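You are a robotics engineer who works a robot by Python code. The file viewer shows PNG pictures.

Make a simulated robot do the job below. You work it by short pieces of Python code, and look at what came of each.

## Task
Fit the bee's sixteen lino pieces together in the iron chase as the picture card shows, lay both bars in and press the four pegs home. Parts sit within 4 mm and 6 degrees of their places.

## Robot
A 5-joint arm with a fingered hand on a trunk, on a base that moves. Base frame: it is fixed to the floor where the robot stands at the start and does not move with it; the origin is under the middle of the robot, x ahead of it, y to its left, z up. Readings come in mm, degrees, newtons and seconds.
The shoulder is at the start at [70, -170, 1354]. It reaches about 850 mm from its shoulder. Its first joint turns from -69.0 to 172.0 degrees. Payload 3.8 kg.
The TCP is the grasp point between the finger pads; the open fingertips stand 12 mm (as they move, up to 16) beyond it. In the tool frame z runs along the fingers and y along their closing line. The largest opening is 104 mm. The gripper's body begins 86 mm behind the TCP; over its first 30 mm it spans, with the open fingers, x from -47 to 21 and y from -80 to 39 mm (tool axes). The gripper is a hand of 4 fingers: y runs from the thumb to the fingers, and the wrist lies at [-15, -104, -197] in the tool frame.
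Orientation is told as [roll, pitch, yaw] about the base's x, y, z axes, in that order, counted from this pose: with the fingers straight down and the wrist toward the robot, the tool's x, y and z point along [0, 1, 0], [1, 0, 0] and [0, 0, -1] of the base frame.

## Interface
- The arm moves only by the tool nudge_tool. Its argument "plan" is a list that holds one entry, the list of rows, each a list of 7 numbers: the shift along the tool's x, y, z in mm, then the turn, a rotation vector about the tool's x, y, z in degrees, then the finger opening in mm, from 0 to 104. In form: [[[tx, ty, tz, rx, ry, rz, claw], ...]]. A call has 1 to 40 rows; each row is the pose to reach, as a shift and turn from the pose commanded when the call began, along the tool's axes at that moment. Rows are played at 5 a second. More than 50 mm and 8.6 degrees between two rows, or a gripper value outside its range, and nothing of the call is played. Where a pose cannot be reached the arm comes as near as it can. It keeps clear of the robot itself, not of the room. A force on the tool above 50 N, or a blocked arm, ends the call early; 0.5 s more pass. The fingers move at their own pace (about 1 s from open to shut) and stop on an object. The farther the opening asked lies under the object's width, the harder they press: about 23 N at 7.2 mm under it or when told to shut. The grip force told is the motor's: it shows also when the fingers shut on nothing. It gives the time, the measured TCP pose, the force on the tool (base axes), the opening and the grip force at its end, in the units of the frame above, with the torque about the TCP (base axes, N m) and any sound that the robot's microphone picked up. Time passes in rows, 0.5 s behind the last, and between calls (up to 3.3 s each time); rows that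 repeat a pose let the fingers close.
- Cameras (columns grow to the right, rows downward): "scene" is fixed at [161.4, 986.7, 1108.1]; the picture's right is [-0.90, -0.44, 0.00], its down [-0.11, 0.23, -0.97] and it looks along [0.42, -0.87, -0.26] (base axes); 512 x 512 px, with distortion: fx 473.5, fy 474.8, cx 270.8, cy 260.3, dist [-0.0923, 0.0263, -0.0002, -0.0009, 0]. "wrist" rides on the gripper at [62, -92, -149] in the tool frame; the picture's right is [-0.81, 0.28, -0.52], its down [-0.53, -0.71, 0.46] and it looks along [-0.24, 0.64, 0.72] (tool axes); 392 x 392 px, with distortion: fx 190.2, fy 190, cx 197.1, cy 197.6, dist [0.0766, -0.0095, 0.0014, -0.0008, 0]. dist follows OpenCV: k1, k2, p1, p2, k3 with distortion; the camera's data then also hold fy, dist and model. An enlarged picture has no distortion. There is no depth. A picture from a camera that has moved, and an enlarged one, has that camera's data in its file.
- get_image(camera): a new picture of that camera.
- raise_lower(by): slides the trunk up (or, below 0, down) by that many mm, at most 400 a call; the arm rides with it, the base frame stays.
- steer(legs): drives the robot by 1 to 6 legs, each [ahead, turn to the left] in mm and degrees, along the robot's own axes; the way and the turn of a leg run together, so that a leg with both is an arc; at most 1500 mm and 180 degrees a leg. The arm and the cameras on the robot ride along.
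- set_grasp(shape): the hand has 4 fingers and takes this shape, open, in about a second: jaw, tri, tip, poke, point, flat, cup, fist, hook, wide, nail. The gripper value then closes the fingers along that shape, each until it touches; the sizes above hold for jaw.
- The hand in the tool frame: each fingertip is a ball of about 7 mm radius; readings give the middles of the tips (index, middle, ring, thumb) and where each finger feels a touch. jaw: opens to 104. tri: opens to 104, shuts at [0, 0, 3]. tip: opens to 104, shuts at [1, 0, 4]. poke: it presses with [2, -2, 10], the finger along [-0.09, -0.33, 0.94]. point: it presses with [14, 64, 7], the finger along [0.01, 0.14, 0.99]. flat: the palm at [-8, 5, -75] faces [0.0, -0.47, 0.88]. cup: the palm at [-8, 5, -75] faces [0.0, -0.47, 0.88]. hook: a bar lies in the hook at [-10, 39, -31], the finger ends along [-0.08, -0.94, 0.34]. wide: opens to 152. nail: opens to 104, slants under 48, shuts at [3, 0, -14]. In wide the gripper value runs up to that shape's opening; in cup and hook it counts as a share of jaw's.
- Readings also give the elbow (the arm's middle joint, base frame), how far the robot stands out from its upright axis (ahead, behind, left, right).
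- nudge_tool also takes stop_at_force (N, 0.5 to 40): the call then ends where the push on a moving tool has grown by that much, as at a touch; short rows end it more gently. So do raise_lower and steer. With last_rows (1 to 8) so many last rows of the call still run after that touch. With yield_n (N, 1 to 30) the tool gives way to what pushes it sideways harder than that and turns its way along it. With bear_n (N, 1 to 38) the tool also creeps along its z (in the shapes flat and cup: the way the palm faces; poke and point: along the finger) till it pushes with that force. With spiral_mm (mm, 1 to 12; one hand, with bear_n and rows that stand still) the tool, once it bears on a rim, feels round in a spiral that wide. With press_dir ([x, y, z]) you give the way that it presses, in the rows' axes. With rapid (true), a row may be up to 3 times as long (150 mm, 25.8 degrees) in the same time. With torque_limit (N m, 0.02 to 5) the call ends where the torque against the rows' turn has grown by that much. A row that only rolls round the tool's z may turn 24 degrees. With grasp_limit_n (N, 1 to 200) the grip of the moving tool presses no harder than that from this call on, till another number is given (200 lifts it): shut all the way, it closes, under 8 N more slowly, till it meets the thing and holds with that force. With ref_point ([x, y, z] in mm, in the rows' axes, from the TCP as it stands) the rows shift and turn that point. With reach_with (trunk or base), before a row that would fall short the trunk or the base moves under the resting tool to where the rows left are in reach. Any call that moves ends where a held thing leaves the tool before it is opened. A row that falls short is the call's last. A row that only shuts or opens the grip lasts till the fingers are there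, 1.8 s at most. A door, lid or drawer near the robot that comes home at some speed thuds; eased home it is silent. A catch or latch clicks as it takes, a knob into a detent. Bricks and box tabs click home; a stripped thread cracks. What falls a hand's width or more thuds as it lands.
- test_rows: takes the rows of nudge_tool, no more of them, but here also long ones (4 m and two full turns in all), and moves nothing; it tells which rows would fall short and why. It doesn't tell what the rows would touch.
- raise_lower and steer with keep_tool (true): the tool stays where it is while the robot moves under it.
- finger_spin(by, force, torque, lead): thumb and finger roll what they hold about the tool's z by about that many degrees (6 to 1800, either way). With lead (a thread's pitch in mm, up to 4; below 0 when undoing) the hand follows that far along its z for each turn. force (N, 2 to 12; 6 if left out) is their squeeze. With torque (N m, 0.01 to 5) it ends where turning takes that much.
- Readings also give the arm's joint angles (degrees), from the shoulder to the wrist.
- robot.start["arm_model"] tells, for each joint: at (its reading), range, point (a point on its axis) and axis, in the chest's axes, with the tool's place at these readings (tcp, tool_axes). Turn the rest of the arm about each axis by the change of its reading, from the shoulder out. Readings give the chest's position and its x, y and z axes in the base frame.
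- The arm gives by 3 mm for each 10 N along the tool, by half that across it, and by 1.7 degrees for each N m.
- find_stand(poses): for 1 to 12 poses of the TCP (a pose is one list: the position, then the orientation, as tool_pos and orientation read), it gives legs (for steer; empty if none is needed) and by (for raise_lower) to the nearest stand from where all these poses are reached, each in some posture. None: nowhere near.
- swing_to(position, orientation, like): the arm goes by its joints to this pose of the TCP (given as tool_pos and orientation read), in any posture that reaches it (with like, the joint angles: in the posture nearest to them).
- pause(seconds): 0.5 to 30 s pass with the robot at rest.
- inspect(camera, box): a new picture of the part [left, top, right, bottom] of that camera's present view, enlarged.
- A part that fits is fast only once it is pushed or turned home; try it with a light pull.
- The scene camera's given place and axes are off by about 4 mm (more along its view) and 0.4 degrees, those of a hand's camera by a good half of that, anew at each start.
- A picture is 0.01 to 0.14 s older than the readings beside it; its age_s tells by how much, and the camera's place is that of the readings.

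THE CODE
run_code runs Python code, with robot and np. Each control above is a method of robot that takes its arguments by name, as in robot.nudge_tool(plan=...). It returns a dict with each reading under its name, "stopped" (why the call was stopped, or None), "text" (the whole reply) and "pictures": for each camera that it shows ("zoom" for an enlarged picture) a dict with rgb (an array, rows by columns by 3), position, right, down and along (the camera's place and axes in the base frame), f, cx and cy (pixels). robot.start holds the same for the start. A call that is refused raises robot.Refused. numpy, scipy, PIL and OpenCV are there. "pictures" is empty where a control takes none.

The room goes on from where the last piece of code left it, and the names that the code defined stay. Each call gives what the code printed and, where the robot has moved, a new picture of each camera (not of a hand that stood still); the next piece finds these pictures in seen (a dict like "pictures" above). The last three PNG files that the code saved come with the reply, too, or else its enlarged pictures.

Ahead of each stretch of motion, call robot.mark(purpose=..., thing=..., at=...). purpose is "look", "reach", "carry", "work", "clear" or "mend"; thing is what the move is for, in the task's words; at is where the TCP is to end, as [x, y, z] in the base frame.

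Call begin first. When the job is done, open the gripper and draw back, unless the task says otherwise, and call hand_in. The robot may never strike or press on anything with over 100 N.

Request:
begin()

```text
The code runs in /workdir/runs/start0.
t: 0.0
tool_pos: [407.6, -257.2, 1029.0]
orientation: [0.0, 0.1, 0.0]
wrist_force: [0.7, 0.0, -0.1]
torque: [0.02, 0.03, 0.0]
gripper_width: 103.6
finger_force: 0.1
shape: jaw
fingertips: [[5.5, 57.7, 2.7], [-11.3, 59.0, 3.7], [-27.7, 58.8, 0.4], [-0.9, -59.2, 2.0]]
joint angles: [-53.0, 136.5, 0.0, 137.6, 0.0, -47.6, 136.5]
elbow: [284.8, -403.1, 1479.2]
trunk travel left (down, up): [-806.0, 134.0]
robot x, y, heading: [2.3, 1.3, -0.1]
stands out: [483.0, 272.0, 309.0, 482.0]
chest position: [0.2, -0.5, 1352.4]
chest axes: [[1.0, 0.0, -0.0001], [0.0, 1.0, 0.0002], [0.0001, -0.0002, 1.0]]
at 0 s; pictures: scene, wrist
```

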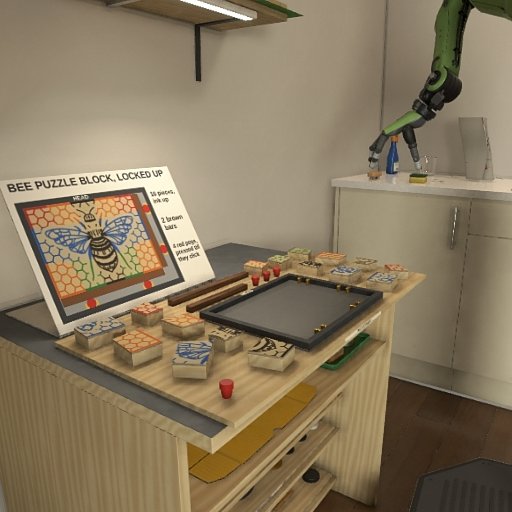

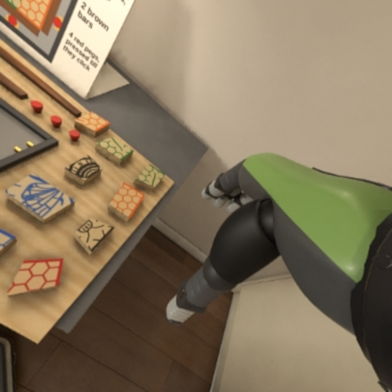

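```python
import json, pickle, os
from PIL import Image
import cv2
s=robot.start
print(s.keys())
print(json.dumps(s['arm_model'],indent=0,default=str) if 'arm_model' in s else None)
for k,p in s['pictures'].items():
    print(k,{kk:(vv if kk!='rgb' else vv.shape) for kk,vv in p.items()})
r=robot.inspect(camera='scene',box=[0,160,220,380])
print(r['text'])
print({kk:(vv if kk!='rgb' else vv.shape) for kk,vv in r['pictures']['zoom'].items()})
r=robot.inspect(camera='scene',box=[60,230,260,430])
r=robot.inspect(camera='scene',box=[220,190,430,400])
```

```text
dict_keys(['stopped', 'text', 't', 'tool_pos', 'orientation', 'wrist_force', 'torque', 'gripper_width', 'finger_force', 'shape', 'fingertips', 'joint angles', 'elbow', 'trunk travel left (down, up)', 'robot x, y, heading', 'stands out', 'chest position', 'chest axes', 'pictures', 'arm_model'])
{
"at": [
-53.02,
136.5,
0.0,
137.61,
0.0,
-47.62,
136.49
],
"range": [
[
-66.0,
170.0
],
[
-23.0,
147.0
],
[
0.0,
0.0
],
[
2.0,
144.0
],
[
0.0,
0.0
],
[
-115.0,
115.0
],
[
-172.0,
172.0
]
],
"point": [
[
69.9,
-100.1,
0.1
],
[
69.9,
-169.3,
0.1
],
[
129.0,
-239.4,
44.6
],
[
284.5,
-403.0,
124.6
],
[
307.2,
-370.6,
37.8
],
[
302.9,
-272.7,
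-128.2
],
[
336.0,
-272.7,
-172.1
]
],
"axis": [
[
0.0,
-1.0,
0.0002
],
[
-0.6016,
0.0002,
0.7988
],
[
0.0,
0.0,
0.0
],
[
0.5499,
0.7254,
0.414
],
[
0.0,
0.0,
0.0
],
[
0.5499,
0.7254,
0.414
],
[
0.6017,
-0.0003,
-0.7987
]
],
"slides": [
false,
false,
false,
false,
false,
false,
false
],
"tcp": [
407.3,
-257.8,
-325.5
],
"tool_axes": [
[
0.0,
1.0,
-0.0004
],
[
1.0,
0.0,
-0.0002
],
[
-0.0002,
-0.0004,
-1.0
]
]
}
scene {'position': array([ 161.4,  986.7, 1108.1]), 'right': array([-0.8982, -0.4396,  0.    ]), 'down': array([-0.1143,  0.2336, -0.9656]), 'along': array([ 0.4245, -0.8673, -0.2601]), 'f': 473.5, 'cx': 270.8, 'cy': 260.3, 'fy': 474.8, 'dist': array([-0.0923,  0.0263, -0.0002, -0.0009,  0.    ]), 'model': 'radial', 'age_s': 0.083, 'rgb': (512, 512, 3)}
wrist {'position': array([ 315.3, -197. , 1178.3]), 'right': array([ 0.2748, -0.8103,  0.5175]), 'down': array([-0.7131, -0.5328, -0.4557]), 'along': array([ 0.645 , -0.2438, -0.7242]), 'f': 190.2, 'cx': 197.1, 'cy': 197.6, 'fy': 190.0, 'dist': array([ 0.0766, -0.0095,  0.0014, -0.0008,  0.    ]), 'model': 'radial', 'age_s': 0.066, 'rgb': (392, 392, 3)}
2.24 times; it has an f, cx and cy of its own
{'position': array([ 161.4,  986.7, 1108.1]), 'right': array([-0.8982, -0.4396,  0.    ]), 'down': array([-0.1143,  0.2336, -0.9656]), 'along': array([ 0.4245, -0.8673, -0.2601]), 'f': 1058.6, 'cx': 625.6, 'cy': 233.3, 'age_s': 0.083, 'rgb': (512, 512, 3)}
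at 0 s; pictures: 002_zoom.png, 003_zoom.png, 004_zoom.png
```

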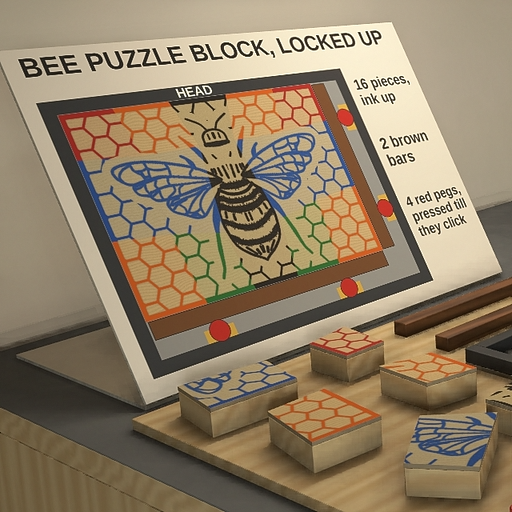

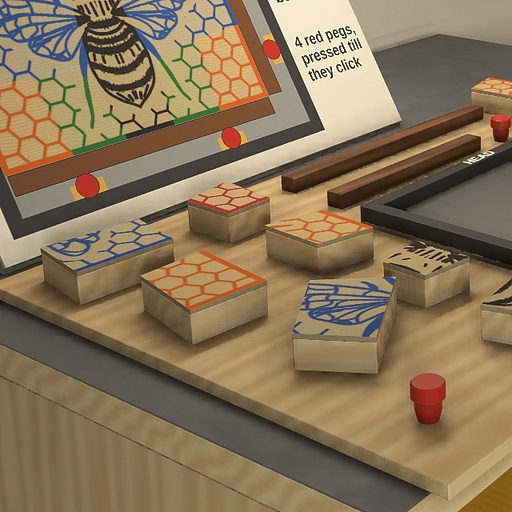

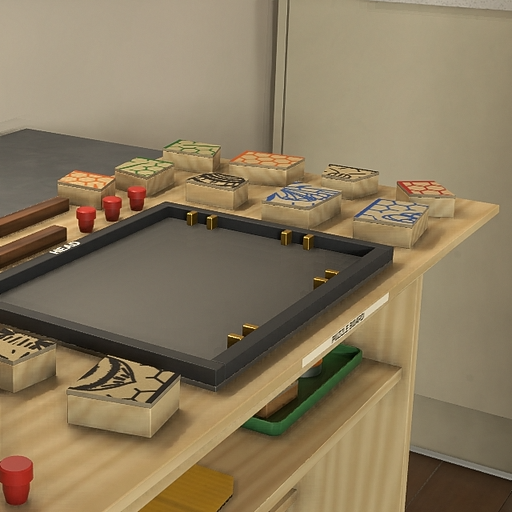

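```python
import numpy as np, cv2, os
from PIL import Image, ImageDraw
np.set_printoptions(precision=2,suppress=True,linewidth=160)
def axes(p):
    R=np.array([p['right'],p['down'],p['along']],float)
    U,S,Vt=np.linalg.svd(R); return U@Vt
def proj(p,X):
    X=np.atleast_2d(np.array(X,float))
    c=(X-np.array(p['position']))@axes(p).T
    x=c[:,0]/c[:,2]; y=c[:,1]/c[:,2]
    d=p.get('dist',None)
    if d is not None:
        k1,k2,p1,p2,k3=d
        r2=x*x+y*y
        f=1+k1*r2+k2*r2**2+k3*r2**3
        x,y=x*f+2*p1*x*y+p2*(r2+2*x*x), y*f+p1*(r2+2*y*y)+2*p2*x*y
    return np.stack([p['f']*x+p['cx'],p.get('fy',p['f'])*y+p['cy']],1)
def ray(p,uv):
    uv=np.atleast_2d(np.array(uv,float))
    xd=(uv[:,0]-p['cx'])/p['f']; yd=(uv[:,1]-p['cy'])/p.get('fy',p['f'])
    x,y=xd.copy(),yd.copy()
    d=p.get('dist',None)
    if d is not None:
        k1,k2,p1,p2,k3=d
        for _ in range(30):
            r2=x*x+y*y
            f=1+k1*r2+k2*r2**2+k3*r2**3
            x=(xd-2*p1*x*y-p2*(r2+2*x*x))/f; y=(yd-p1*(r2+2*y*y)-2*p2*x*y)/f
    v=np.stack([x,y,np.ones_like(x)],1)@axes(p)
    return v/np.linalg.norm(v,axis=1,keepdims=True)
def onz(p,uv,z):
    v=ray(p,uv); o=np.array(p['position'])
    t=(z-o[2])/v[:,2]
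    return o+v*t[:,None]
def tri(obs):
    A=np.zeros((3,3));b=np.zeros(3)
    for p,uv in obs:
        v=ray(p,uv)[0]; M=np.eye(3)-np.outer(v,v); A+=M; b+=M@np.array(p['position'])
    X=np.linalg.solve(A,b)
    return X,[ (proj(p,X)[0]-np.array(uv)).round(1).tolist() for p,uv in obs]
def zoom(cam,box):
    return robot.inspect(camera=cam,box=[int(b) for b in box])['pictures']['zoom']
def save(img,name):
    Image.fromarray(np.clip(img,0,255).astype(np.uint8)).save(name)
Z={}
Z['c1']=zoom('scene',[10,185,100,275])
Z['c2']=zoom('scene',[85,180,175,270])
Z['w1']=zoom('wrist',[0,80,180,300])
for k in Z: print(k,{kk:(vv if kk!='rgb' else vv.shape) for kk,vv in Z[k].items()})
```

```text
c1 {'position': array([ 161.4,  986.7, 1108.1]), 'right': array([-0.9 , -0.44,  0.  ]), 'down': array([-0.11,  0.23, -0.97]), 'along': array([ 0.42, -0.87, -0.26]), 'f': 2542.0, 'cx': 1438.9, 'cy': 422.6, 'age_s': 0.083, 'rgb': (512, 512, 3)}
c2 {'position': array([ 161.4,  986.7, 1108.1]), 'right': array([-0.9 , -0.44,  0.  ]), 'down': array([-0.11,  0.23, -0.97]), 'along': array([ 0.42, -0.87, -0.26]), 'f': 2618.1, 'cx': 1043.2, 'cy': 453.6, 'age_s': 0.083, 'rgb': (512, 512, 3)}
w1 {'position': array([ 315.3, -197. , 1178.3]), 'right': array([ 0.27, -0.81,  0.52]), 'down': array([-0.71, -0.53, -0.46]), 'along': array([ 0.65, -0.24, -0.72]), 'f': 346.7, 'cx': 340.3, 'cy': 209.3, 'age_s': 0.066, 'rgb': (392, 392, 3)}
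at 0 s; pictures: 005_zoom.png, 006_zoom.png, 007_zoom.png
```

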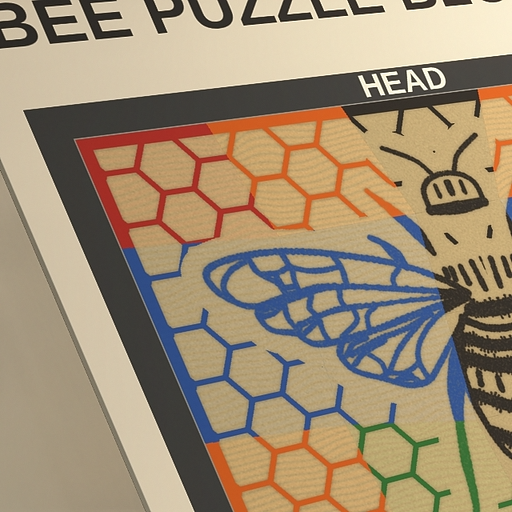

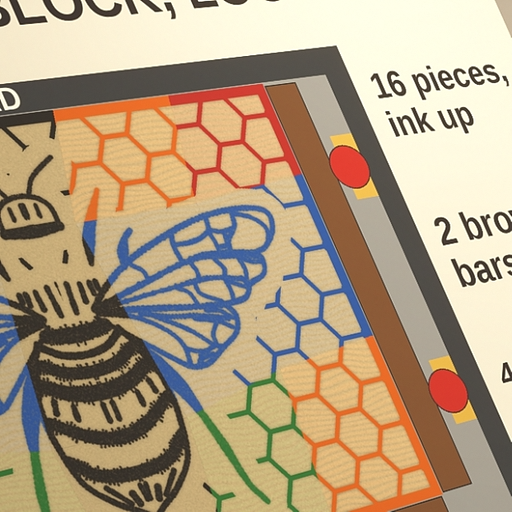

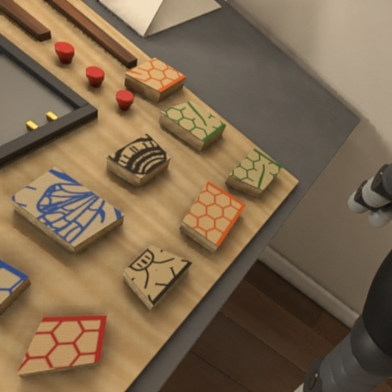

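```python
def tiles(cam,x0,y0,x1,y1,sz=84,step=70):
    out=[]
    for y in range(y0,y1-sz+step,step):
        for x in range(x0,x1-sz+step,step):
            out.append(zoom(cam,[x,y,x+sz,y+sz]))
    return out
ST=tiles('scene',0,165,434,420)
print(len(ST))
def virt(pics,f,x0,y0,w,h):
    # undistorted virtual camera sharing pose
    p0=pics[0]
    vc=dict(position=p0['position'],right=p0['right'],down=p0['down'],along=p0['along'],f=f,cx=x0,cy=y0)
    uu,vv=np.meshgrid(np.arange(w),np.arange(h))
    d=ray(vc,np.stack([uu.ravel(),vv.ravel()],1))
    X=np.array(p0['position'])+d*1000
    vc['rgb']=sample(pics,X).reshape(h,w,3)
    return vc
def sample(pics,X):
    acc=np.zeros((len(X),3));ws=np.zeros(len(X))
    for p in pics:
        uv=proj(p,X); H,W=p['rgb'].shape[:2]
        front=((X-np.array(p['position']))@np.array(p['along']))>0
        m=np.minimum(np.minimum(uv[:,0],W-1-uv[:,0]),np.minimum(uv[:,1],H-1-uv[:,1]))
        ok=(m>0)&front
        if not ok.any(): continue
        from scipy.ndimage import map_coordinates
        w=(m[ok]/H)**2*(p['f']/500)**4
        c=np.stack([map_coordinates(p['rgb'][:,:,i].astype(np.float32),[uv[ok,1],uv[ok,0]],order=1) for i in range(3)],1)
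        acc[ok]+=c*w[:,None]; ws[ok]+=w
    return (acc/np.maximum(ws,1e-12)[:,None])
SV=virt(ST,2800,1650,600,2600,1600)
save(SV['rgb'],'sv.png')
save(SV['rgb'][0:1100,0:1350],'sv_card.png')
save(SV['rgb'][380:1000,1400:2600],'sv_r.png')
```

```text
24
at 0 s; pictures: sv_card.png, sv_r.png
```

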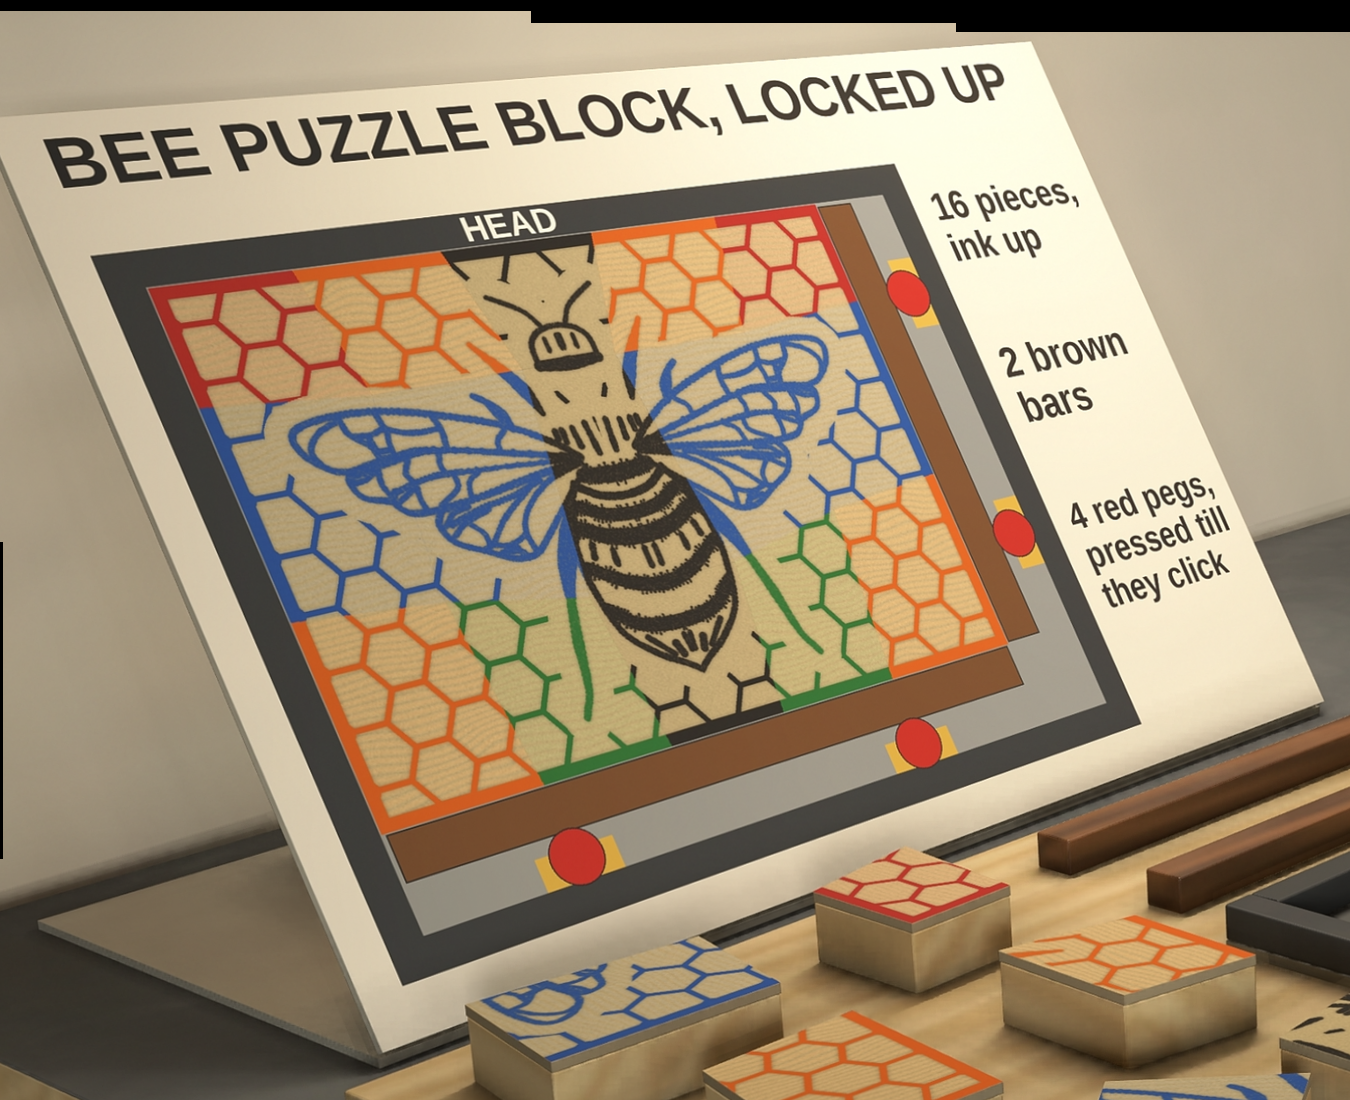

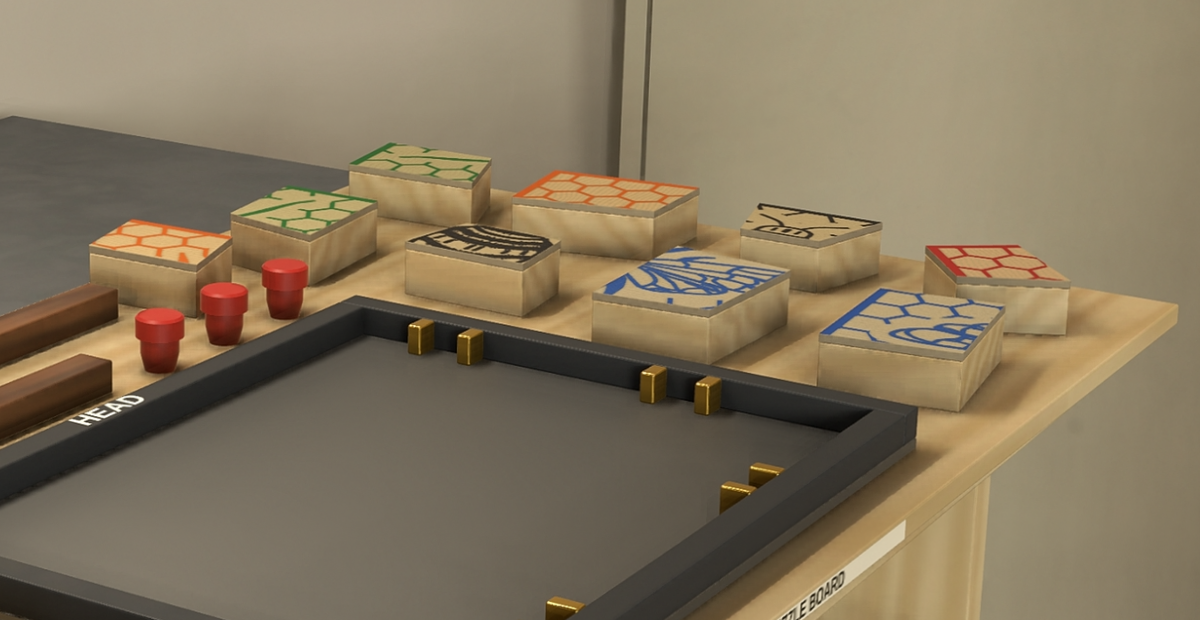

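```python
save(SV['rgb'][700:1500,300:1700],'sv_l.png')
WT=tiles('wrist',0,0,260,392,sz=80,step=60)
print(len(WT))
WV=virt(WT,800,900,700,1000,1400)
save(WV['rgb'],'wv.png')
```

```text
Traceback (most recent call last):
  File "code4", line 3, in <module>
    WT=tiles('wrist',0,0,260,392,sz=80,step=60)
  File "code3", line 6, in tiles
    out.append(zoom(cam,[x,y,x+sz,y+sz]))
               ~~~~^^^^^^^^^^^^^^^^^^^^^
  File "code2", line 43, in zoom
    return robot.inspect(camera=cam,box=[int(b) for b in box])['pictures']['zoom']
           ~~~~~~~~~~~~~^^^^^^^^^^^^^^^^^^^^^^^^^^^^^^^^^^^^^^
Refused: 440 is not a number from 0 to 392
at 0 s; pictures: sv_l.png
```

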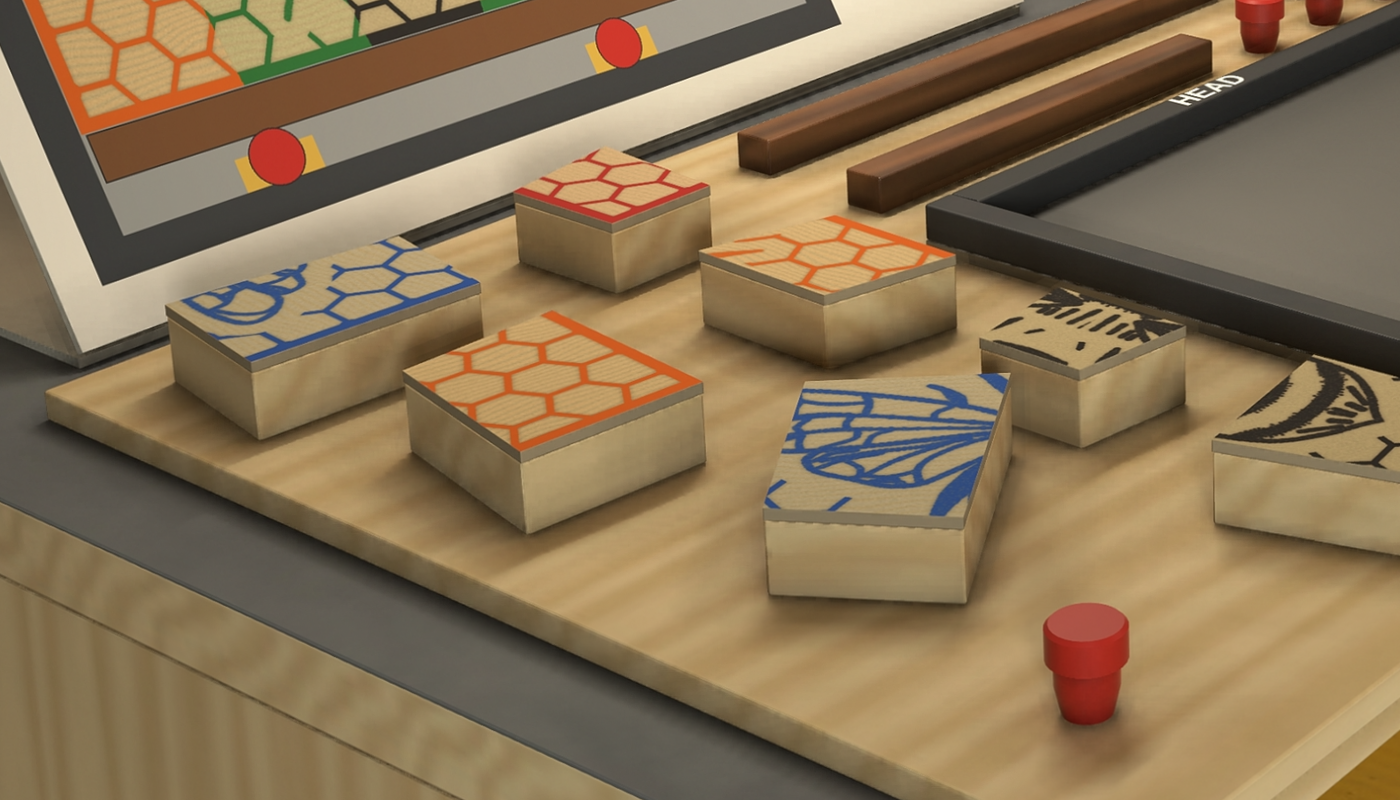

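```python
def tiles(cam,x0,y0,x1,y1,sz=84,step=70):
    N=512 if cam=='scene' else 392
    def seq(a,b):
        a=max(0,a);b=min(N,b)
        if b-a<=sz: 
            a=int(min(max(0,(a+b-sz)/2),N-sz)); return [a]
        n=int(np.ceil((b-a-sz)/step))+1
        return [int(round(v)) for v in np.linspace(a,b-sz,n)]
    return [zoom(cam,[x,y,x+sz,y+sz]) for y in seq(y0,y1) for x in seq(x0,x1)]
WT=tiles('wrist',0,0,220,350,sz=80,step=60)
print(len(WT))
WV=virt(WT,900,950,750,1000,1450)
save(WV['rgb'],'wv.png')
```

```text
24
at 0 s; pictures: wv.png
```

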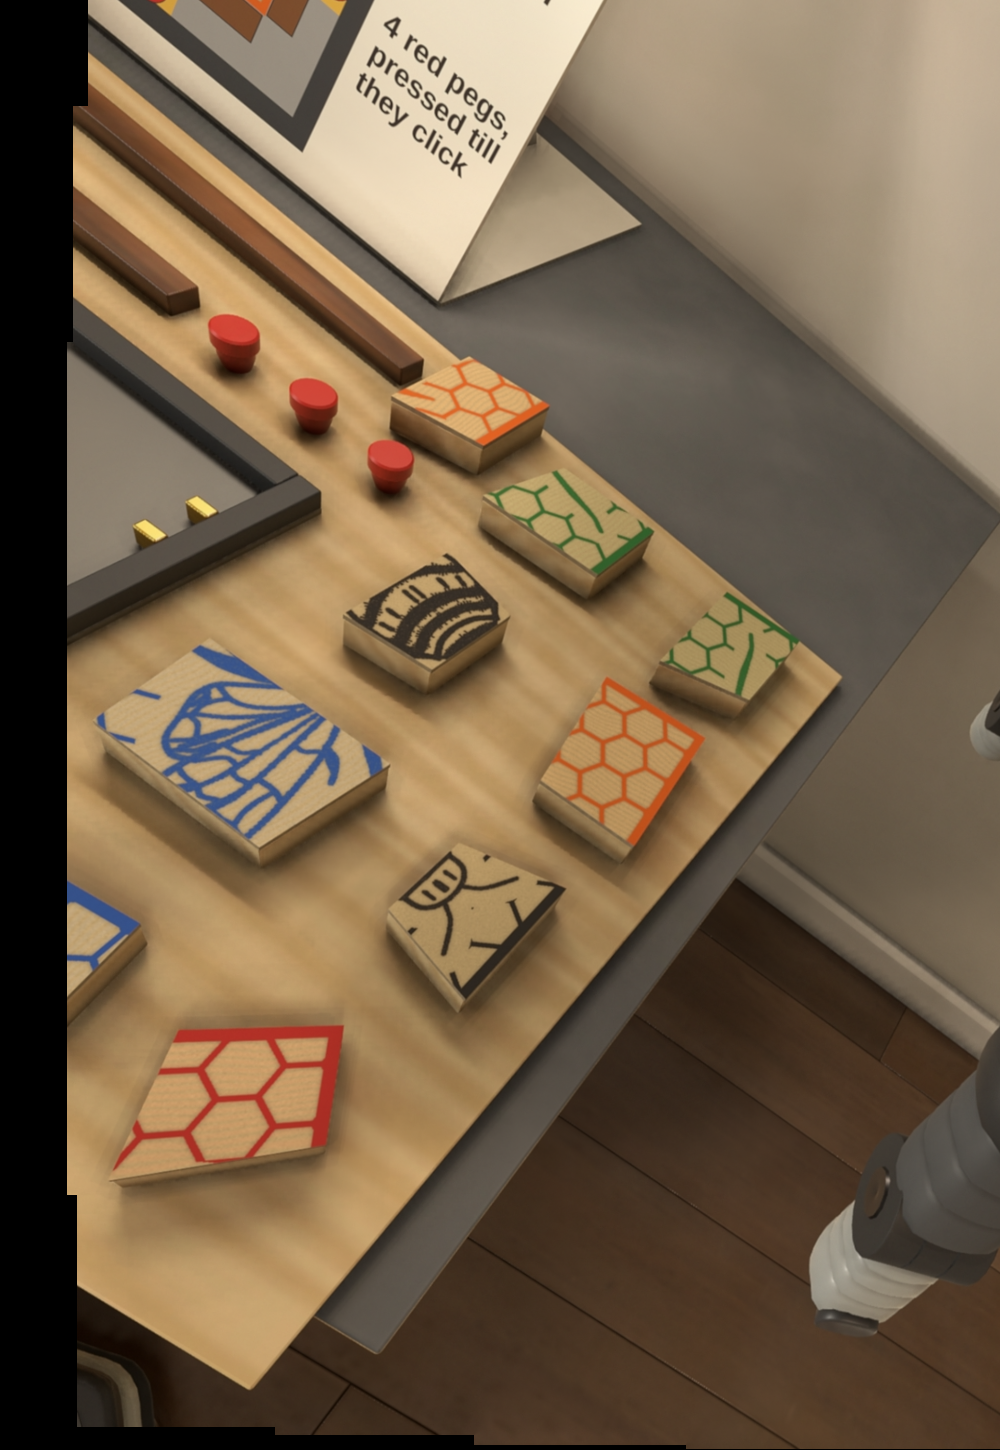

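```python
def SR(u,v): return (SV,(u+1400,v+380))
def SL(u,v): return (SV,(u+300,v+700))
pts={'boardFR':(SR(1177,303),(250,1389)),'peg1':(SR(160,315),(234,330)),'peg2':(SR(224,290),(313,392)),'peg3':(SR(285,265),(390,453)),
'chase':(SR(352,295),(321,492)),'red_a':(SR(925,246),(343,1026)),'red_b':(SR(1070,280),(112,1175)),'or':(SR(698,187),(630,845)),'head':(SR(882,222),(462,998)),'blue':(SR(789,270),(258,848)),'blue2':(SR(592,294),(209,640))}
for k,(a,b) in pts.items():
    print(k,*tri([a,(WV,b)]))
```

```text
boardFR [ 300.35 -193.85  769.82] [[15.7, 0.6], [12.4, -23.7]]
peg1 [640.36  78.84 790.48] [[8.9, 9.0], [3.9, -9.6]]
peg2 [634.29  36.58 790.32] [[8.2, 8.0], [3.7, -8.7]]
peg3 [627.87  -6.15 790.54] [[7.9, 7.4], [3.7, -8.3]]
chase [593.3    1.7  783.88] [[10.5, 8.8], [5.1, -10.7]]
red_a [ 398.04 -151.59  791.74] [[13.9, 3.9], [9.0, -16.4]]
red_b [ 334.66 -125.92  792.76] [[13.4, 1.9], [12.1, -18.2]]
or [ 512.39 -200.99  791.73] [[11.2, 6.2], [5.4, -11.8]]
head [ 423.35 -179.45  792.18] [[12.6, 4.2], [7.1, -14.4]]
blue [438.98 -89.53 791.51] [[13.8, 5.7], [8.9, -14.9]]
blue2 [500.23 -22.16 790.86] [[11.8, 7.1], [7.0, -12.1]]
at 0 s; pictures: none, as the robot has not moved
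```

```python
def topview(pics,z,x0,x1,y0,y1,res):
    # image: up = +x, left = +y
    xs=np.arange(x1,x0,-1/res); ys=np.arange(y1,y0,-1/res)
    YY,XX=np.meshgrid(ys,xs)
    X=np.stack([XX.ravel(),YY.ravel(),np.full(XX.size,z)],1)
    return sample(pics,X).reshape(len(xs),len(ys),3)
def grid(img,x0,x1,y0,y1,res,step=50):
    im=Image.fromarray(np.clip(img,0,255).astype(np.uint8)); d=ImageDraw.Draw(im)
    for x in range(int(np.ceil(x0/step)*step),int(x1),step):
        v=(x1-x)*res; d.line([(0,v),(12,v)],fill=(0,255,255)); d.text((14,v-5),str(x),fill=(0,255,255))
        for y in range(int(np.ceil(y0/step)*step),int(y1),step):
            u=(y1-y)*res; d.line([(u-3,v),(u+3,v)],fill=(0,255,255)); d.line([(u,v-3),(u,v+3)],fill=(0,255,255))
    for y in range(int(np.ceil(y0/step)*step),int(y1),step):
        u=(y1-y)*res; d.line([(u,0),(u,12)],fill=(0,255,255)); d.text((u-8,14),str(y),fill=(0,255,255))
    return np.array(im)
T=topview(ST,791,280,800,-300,620,2)
save(grid(T,280,800,-300,620,2),'top.png')
# card
src=np.float32([[91,256],[894,164],[1141,722],[403,985]])
def planefit(p,uv):
    v=ray(p,uv)
    # parallelogram: a+c=b+d
    A=np.stack([-v[1],v[2],-v[3]],1); t=np.linalg.solve(A,-v[0]); P=np.array([v[0],v[1]*t[0],v[2]*t[1],v[3]*t[2]])
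    return P
P=planefit(SV,src)
print(np.linalg.norm(P[1]-P[0])/np.linalg.norm(P[3]-P[0]), np.dot(P[1]-P[0],P[3]-P[0])/np.linalg.norm(P[1]-P[0])/np.linalg.norm(P[3]-P[0]))
asp=np.linalg.norm(P[1]-P[0])/np.linalg.norm(P[3]-P[0])
Wc=1500;Hc=Wc/asp
Hm=cv2.getPerspectiveTransform(src,np.float32([[20,20],[20+Wc,20],[20+Wc,20+Hc],[20,20+Hc]]))
CARD=cv2.warpPerspective(SV['rgb'].astype(np.float32),Hm,(Wc+40,int(Hc)+40),flags=cv2.INTER_CUBIC)
save(CARD,'card.png')
```

```text
1.3119250617783313 -0.0028693493645421996
at 0 s; pictures: top.png, card.png
```

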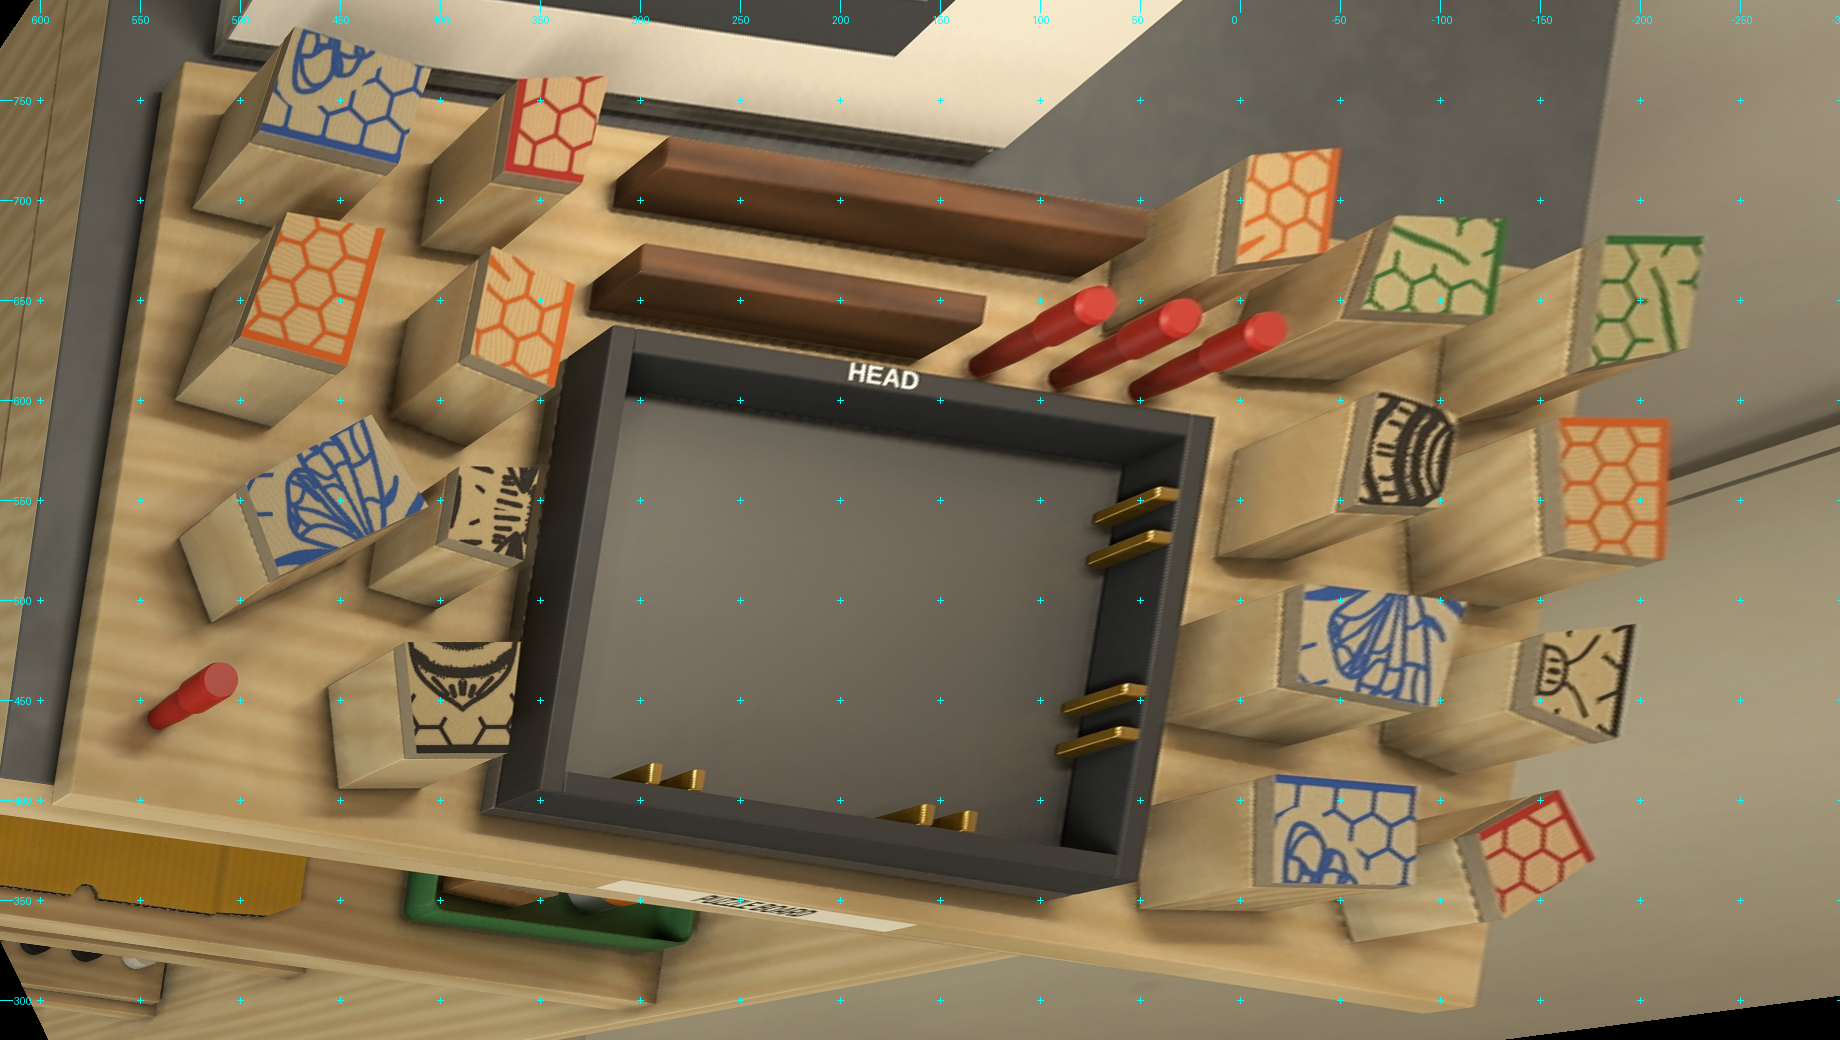

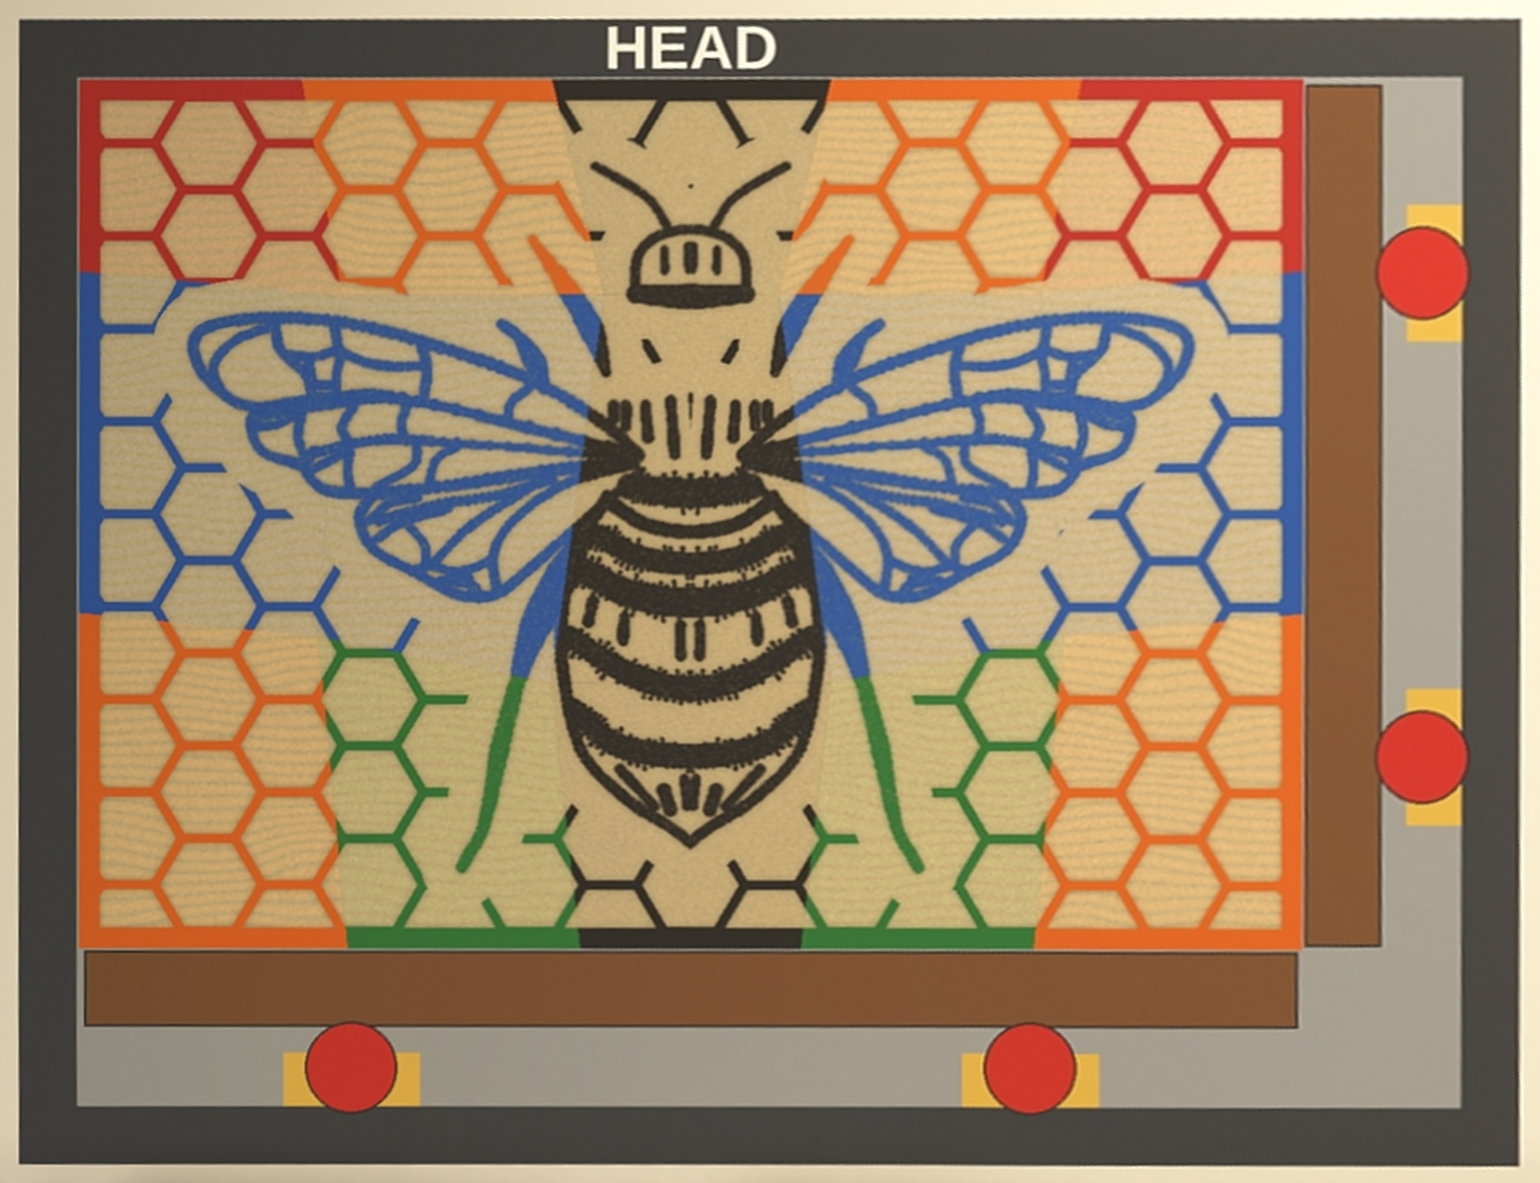

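```python
from scipy.spatial.transform import Rotation as Rot
AM=robot.start['arm_model']
q0=np.array(AM['at']);PT=np.array(AM['point']);AX=np.array(AM['axis']);tcp0=np.array(AM['tcp']);TA=np.array(AM['tool_axes']).T
R0=np.array([[0,1,0],[1,0,0],[0,0,-1]],float).T
def ori2R(o): return Rot.from_euler('xyz',o,degrees=True).as_matrix()@R0
def R2ori(R): return Rot.from_matrix(R@R0.T).as_euler('xyz',degrees=True)
for rows in ([[0,0,50,0,0,0,100]],[[0,0,100,0,0,0,100]],[[0,0,200,0,0,0,100]],[[50,0,0,0,0,0,100]],[[100,0,0,0,0,0,100]],[[200,0,0,0,0,0,100]],[[0,50,0,0,0,0,100]],[[0,100,0,0,0,0,100]],[[0,200,0,0,0,0,100]],[[0,0,0,0,0,20,100]],[[0,0,0,0,0,-20,100]],[[0,0,0,0,0,-60,100]],[[0,0,0,0,0,60,100]]):
    r=robot.test_rows(plan=[rows]); print(rows,r['text'])
print(r.keys())
print(robot.find_stand(poses=[[500,200,800,0,0,0]])['text'])
print(robot.find_stand(poses=[[500,200,800,0,0,0],[500,200,900,0,0,0],[600,100,800,0,0,0]])['text'])
```

```text
[[0, 0, 50, 0, 0, 0, 100]] would fall short: row 1 (row 1: the arm can't take that pose from this posture; short by 48.0 mm and 0.0 degrees; the last pose is in reach with the trunk moved by -50.0 mm; with reach_with the robot looks for a place from which the rows are in reach)
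fingertips at the last pose, as now bent (base frame): [[465.0, -252.0, 975.0], [466.0, -269.0, 974.0], [466.0, -286.0, 978.0], [348.0, -258.0, 976.0]]
[[0, 0, 100, 0, 0, 0, 100]] would fall short: row 1 (row 1: the arm can't take that pose from this posture; short by 98.0 mm and 0.0 degrees; the last pose is in reach with the trunk moved by -100.0 mm; with reach_with the robot looks for a place from which the rows are in reach)
fingertips at the last pose, as now bent (base frame): [[465.0, -252.0, 925.0], [466.0, -269.0, 924.0], [466.0, -286.0, 928.0], [348.0, -258.0, 926.0]]
[[0, 0, 200, 0, 0, 0, 100]] would fall short: row 1 (row 1: the arm can't take that pose from this posture; short by 198.0 mm and 0.0 degrees; the last pose is in reach with the trunk moved by -200.0 mm; with reach_with the robot looks for a place from which the rows are in reach)
fingertips at the last pose, as now bent (base frame): [[465.0, -252.0, 825.0], [466.0, -269.0, 824.0], [466.0, -286.0, 828.0], [348.0, -258.0, 826.0]]
[[50, 0, 0, 0, 0, 0, 100]] would fall short: row 1 (row 1: the arm can't take that pose from this posture; short by 41.0 mm and 0.0 degrees; no clear posture reaches the last pose from here; with reach_with the robot looks for a place from which the rows are in reach)
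fingertips at the last pose, as now bent (base frame): [[465.0, -202.0, 1025.0], [466.0, -219.0, 1024.0], [466.0, -236.0, 1028.0], [348.0, -208.0, 1026.0]]
[[100, 0, 0, 0, 0, 0, 100]] would fall short: row 1 (row 1: the arm can't take that pose from this posture; short by 91.0 mm and 0.0 degrees; another posture of the arm reaches the last pose; with reach_with the robot looks for a place from which the rows are in reach)
fingertips at the last pose, as now bent (base frame): [[465.0, -152.0, 1025.0], [466.0, -169.0, 1024.0], [466.0, -186.0, 1028.0], [348.0, -158.0, 1026.0]]
[[200, 0, 0, 0, 0, 0, 100]] would fall short: row 1 (row 1: the arm can't take that pose from this posture; short by 191.0 mm and 0.0 degrees; no clear posture reaches the last pose from here; with reach_with the robot looks for a place from which the rows are in reach)
fingertips at the last pose, as now bent (base frame): [[465.0, -52.0, 1025.0], [466.0, -69.0, 1024.0], [466.0, -86.0, 1028.0], [348.0, -58.0, 1026.0]]
[[0, 50, 0, 0, 0, 0, 100]] every row is in reach
fingertips at the last pose, as now bent (base frame): [[515.0, -252.0, 1025.0], [516.0, -269.0, 1024.0], [516.0, -286.0, 1028.0], [398.0, -258.0, 1026.0]]
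[[0, 100, 0, 0, 0, 0, 100]] would fall short: row 1 (row 1: joint 2 at its end (1 is at the shoulder); short by 50.0 mm and 0.0 degrees; no clear posture reaches the last pose from here; it does with the base 100.0 mm ahead and 0.0 to the left; it does with the tool turned by [-15.0, 0.0, 0.0] degrees about the base axes; with reach_with the robot looks for a place from which the rows are in reach)
fingertips at the last pose, as now bent (base frame): [[565.0, -252.0, 1025.0], [566.0, -269.0, 1024.0], [566.0, -286.0, 1028.0], [448.0, -258.0, 1026.0]]
[[0, 200, 0, 0, 0, 0, 100]] would fall short: row 1 (row 1: joint 2 at its end (1 is at the shoulder); short by 150.0 mm and 0.0 degrees; no clear posture reaches the last pose from here; it does with the base 200.0 mm ahead and 0.0 to the left; it does with the tool turned by [-11.0, 11.0, 0.0] degrees about the base axes; with reach_with the robot looks for a place from which the rows are in reach)
fingertips at the last pose, as now bent (base frame): [[665.0, -252.0, 1025.0], [666.0, -269.0, 1024.0], [666.0, -286.0, 1028.0], [548.0, -258.0, 1026.0]]
[[0, 0, 0, 0, 0, 20, 100]] would fall short: row 1 (row 1: the arm can't take that pose from this posture; short by 3.0 mm and 17.0 degrees; no clear posture reaches the last pose from here; it does with the base -200.0 mm ahead and 0.0 to the left; with reach_with the robot looks for a place from which the rows are in reach)
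fingertips at the last pose, as now bent (base frame): [[464.0, -272.0, 1025.0], [459.0, -289.0, 1024.0], [453.0, -304.0, 1028.0], [352.0, -238.0, 1026.0]]
[[0, 0, 0, 0, 0, -20, 100]] would fall short: row 1 (row 1: the arm can't take that pose from this posture; short by 2.0 mm and 16.0 degrees; no clear posture reaches the last pose from here; it does with the tool turned by [14.0, 5.0, 0.0] degrees about the base axes; with reach_with the robot looks for a place from which the rows are in reach)
fingertips at the last pose, as now bent (base frame): [[460.0, -233.0, 1025.0], [467.0, -248.0, 1024.0], [472.0, -264.0, 1028.0], [352.0, -278.0, 1026.0]]
[[0, 0, 0, 0, 0, -60, 100]] would fall short: row 1 (row 1: the arm can't take that pose from this posture; short by 2.0 mm and 57.0 degrees; no clear posture reaches the last pose from here; it does with the tool turned by [-14.0, -4.0, 0.0] degrees about the base axes; with reach_with the robot looks for a place from which the rows are in reach)
fingertips at the last pose, as now bent (base frame): [[431.0, -205.0, 1025.0], [446.0, -212.0, 1024.0], [461.0, -221.0, 1028.0], [378.0, -309.0, 1026.0]]
[[0, 0, 0, 0, 0, 60, 100]] would fall short: row 1 (row 1: the arm can't take that pose from this posture; short by 2.0 mm and 57.0 degrees; no clear posture reaches the last pose from here; with reach_with the robot looks for a place from which the rows are in reach)
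fingertips at the last pose, as now bent (base frame): [[442.0, -305.0, 1025.0], [427.0, -315.0, 1024.0], [413.0, -323.0, 1028.0], [378.0, -207.0, 1026.0]]
dict_keys(['stopped', 'text', 'would fall short', 'fingertips at the last pose, as now bent (base frame)', 'pictures'])
legs: [[0.0, -90.0], [-300.0, 0.0], [0.0, 105.0]]
by: -100.0
legs: None
by: None
at 0 s; pictures: scene, wrist
```

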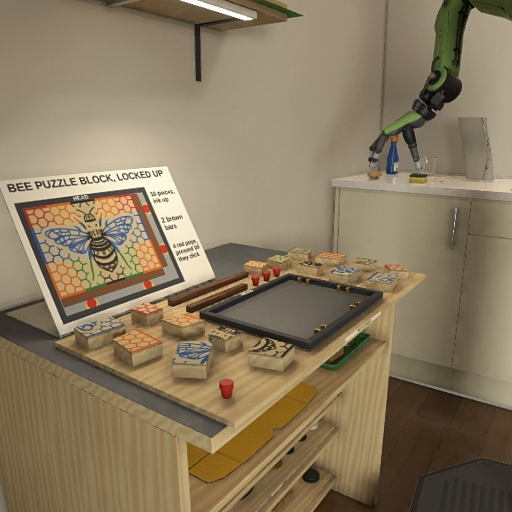

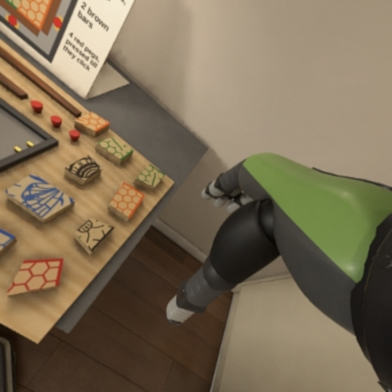

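```python
JI=[0,1,3,5,6]
QLO=np.array([AM['range'][i][0] for i in JI]);QHI=np.array([AM['range'][i][1] for i in JI]);Q0=q0[JI]
PTj=PT[JI].copy();AXj=AX[JI]/np.linalg.norm(AX[JI],axis=1,keepdims=True)
U_,S_,V_=np.linalg.svd(TA);TA=U_@V_
def rodr(a,t):
    K=np.array([[0,-a[2],a[1]],[a[2],0,-a[0]],[-a[1],a[0],0]]);return np.eye(3)+np.sin(t)*K+(1-np.cos(t))*K@K
def fk(q,full=False):
    R=np.eye(3);t=np.zeros(3);ps=[];as_=[]
    for i in range(5):
        ps.append(R@PTj[i]+t);as_.append(R@AXj[i])
        Ri=rodr(AXj[i],np.radians(q[i]-Q0[i]))
        t=t+R@(PTj[i]-Ri@PTj[i]);R=R@Ri
    p=R@tcp0+t;Rt=R@TA
    if full: return p,Rt,np.array(ps),np.array(as_)
    return p,Rt
print(fk([0,0,0,0,0],True))
print(fk(Q0,True))
for i in range(4): print(np.linalg.norm(PTj[i+1]-PTj[i]))
print(TA.T@(PTj[3]-tcp0),TA.T@(PTj[4]-tcp0),TA.T@AXj[4])
print(onz(robot.start['pictures']['scene'],[[415,490],[425,472],[470,459],[511,465]],300))
print(onz(robot.start['pictures']['scene'],[[415,490],[425,472],[470,459],[511,465]],200))
```

```text
(array([  34.7 , -154.47, -843.29]), array([[ 0. ,  0.8, -0.6],
       [ 1. , -0. , -0. ],
       [-0. , -0.6, -0.8]]), array([[  69.9 , -100.1 ,    0.1 ],
       [  69.91, -169.3 ,    0.11],
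       [  99.64, -169.37, -339.43],
       [  70.03, -169.38, -622.89],
       [  70.03, -169.41, -677.87]]), array([[ 0., -1.,  0.],
       [-1.,  0., -0.],
       [-0., -1.,  0.],
       [-0., -1.,  0.],
       [ 0., -0., -1.]]))
(array([ 407.3, -257.8, -325.5]), array([[-0.,  1., -0.],
       [ 1., -0., -0.],
       [-0., -0., -1.]]), array([[  69.9, -100.1,    0.1],
       [  69.9, -169.3,    0.1],
       [ 284.5, -403. ,  124.6],
       [ 302.9, -272.7, -128.2],
       [ 336. , -272.7, -172.1]]), array([[ 0.  , -1.  ,  0.  ],
       [-0.6 ,  0.  ,  0.8 ],
       [ 0.55,  0.73,  0.41],
       [ 0.55,  0.73,  0.41],
       [ 0.6 , -0.  , -0.8 ]]))
69.20000000000002
340.83588426103256
284.9991052617534
54.98017824634622
[ -14.98 -104.44 -197.27] [ -14.96  -71.33 -153.38] [0.  0.6 0.8]
[[ 254.35   18.03  300.  ]
 [ 242.89  -56.49  300.  ]
 [ 142.79 -155.2   300.  ]
 [  43.03 -172.34  300.  ]]
[[ 265.85 -101.84  200.  ]
 [ 252.97 -185.58  200.  ]
 [ 140.49 -296.5   200.  ]
 [  28.38 -315.77  200.  ]]
at 0 s; pictures: none, as the robot has not moved
```

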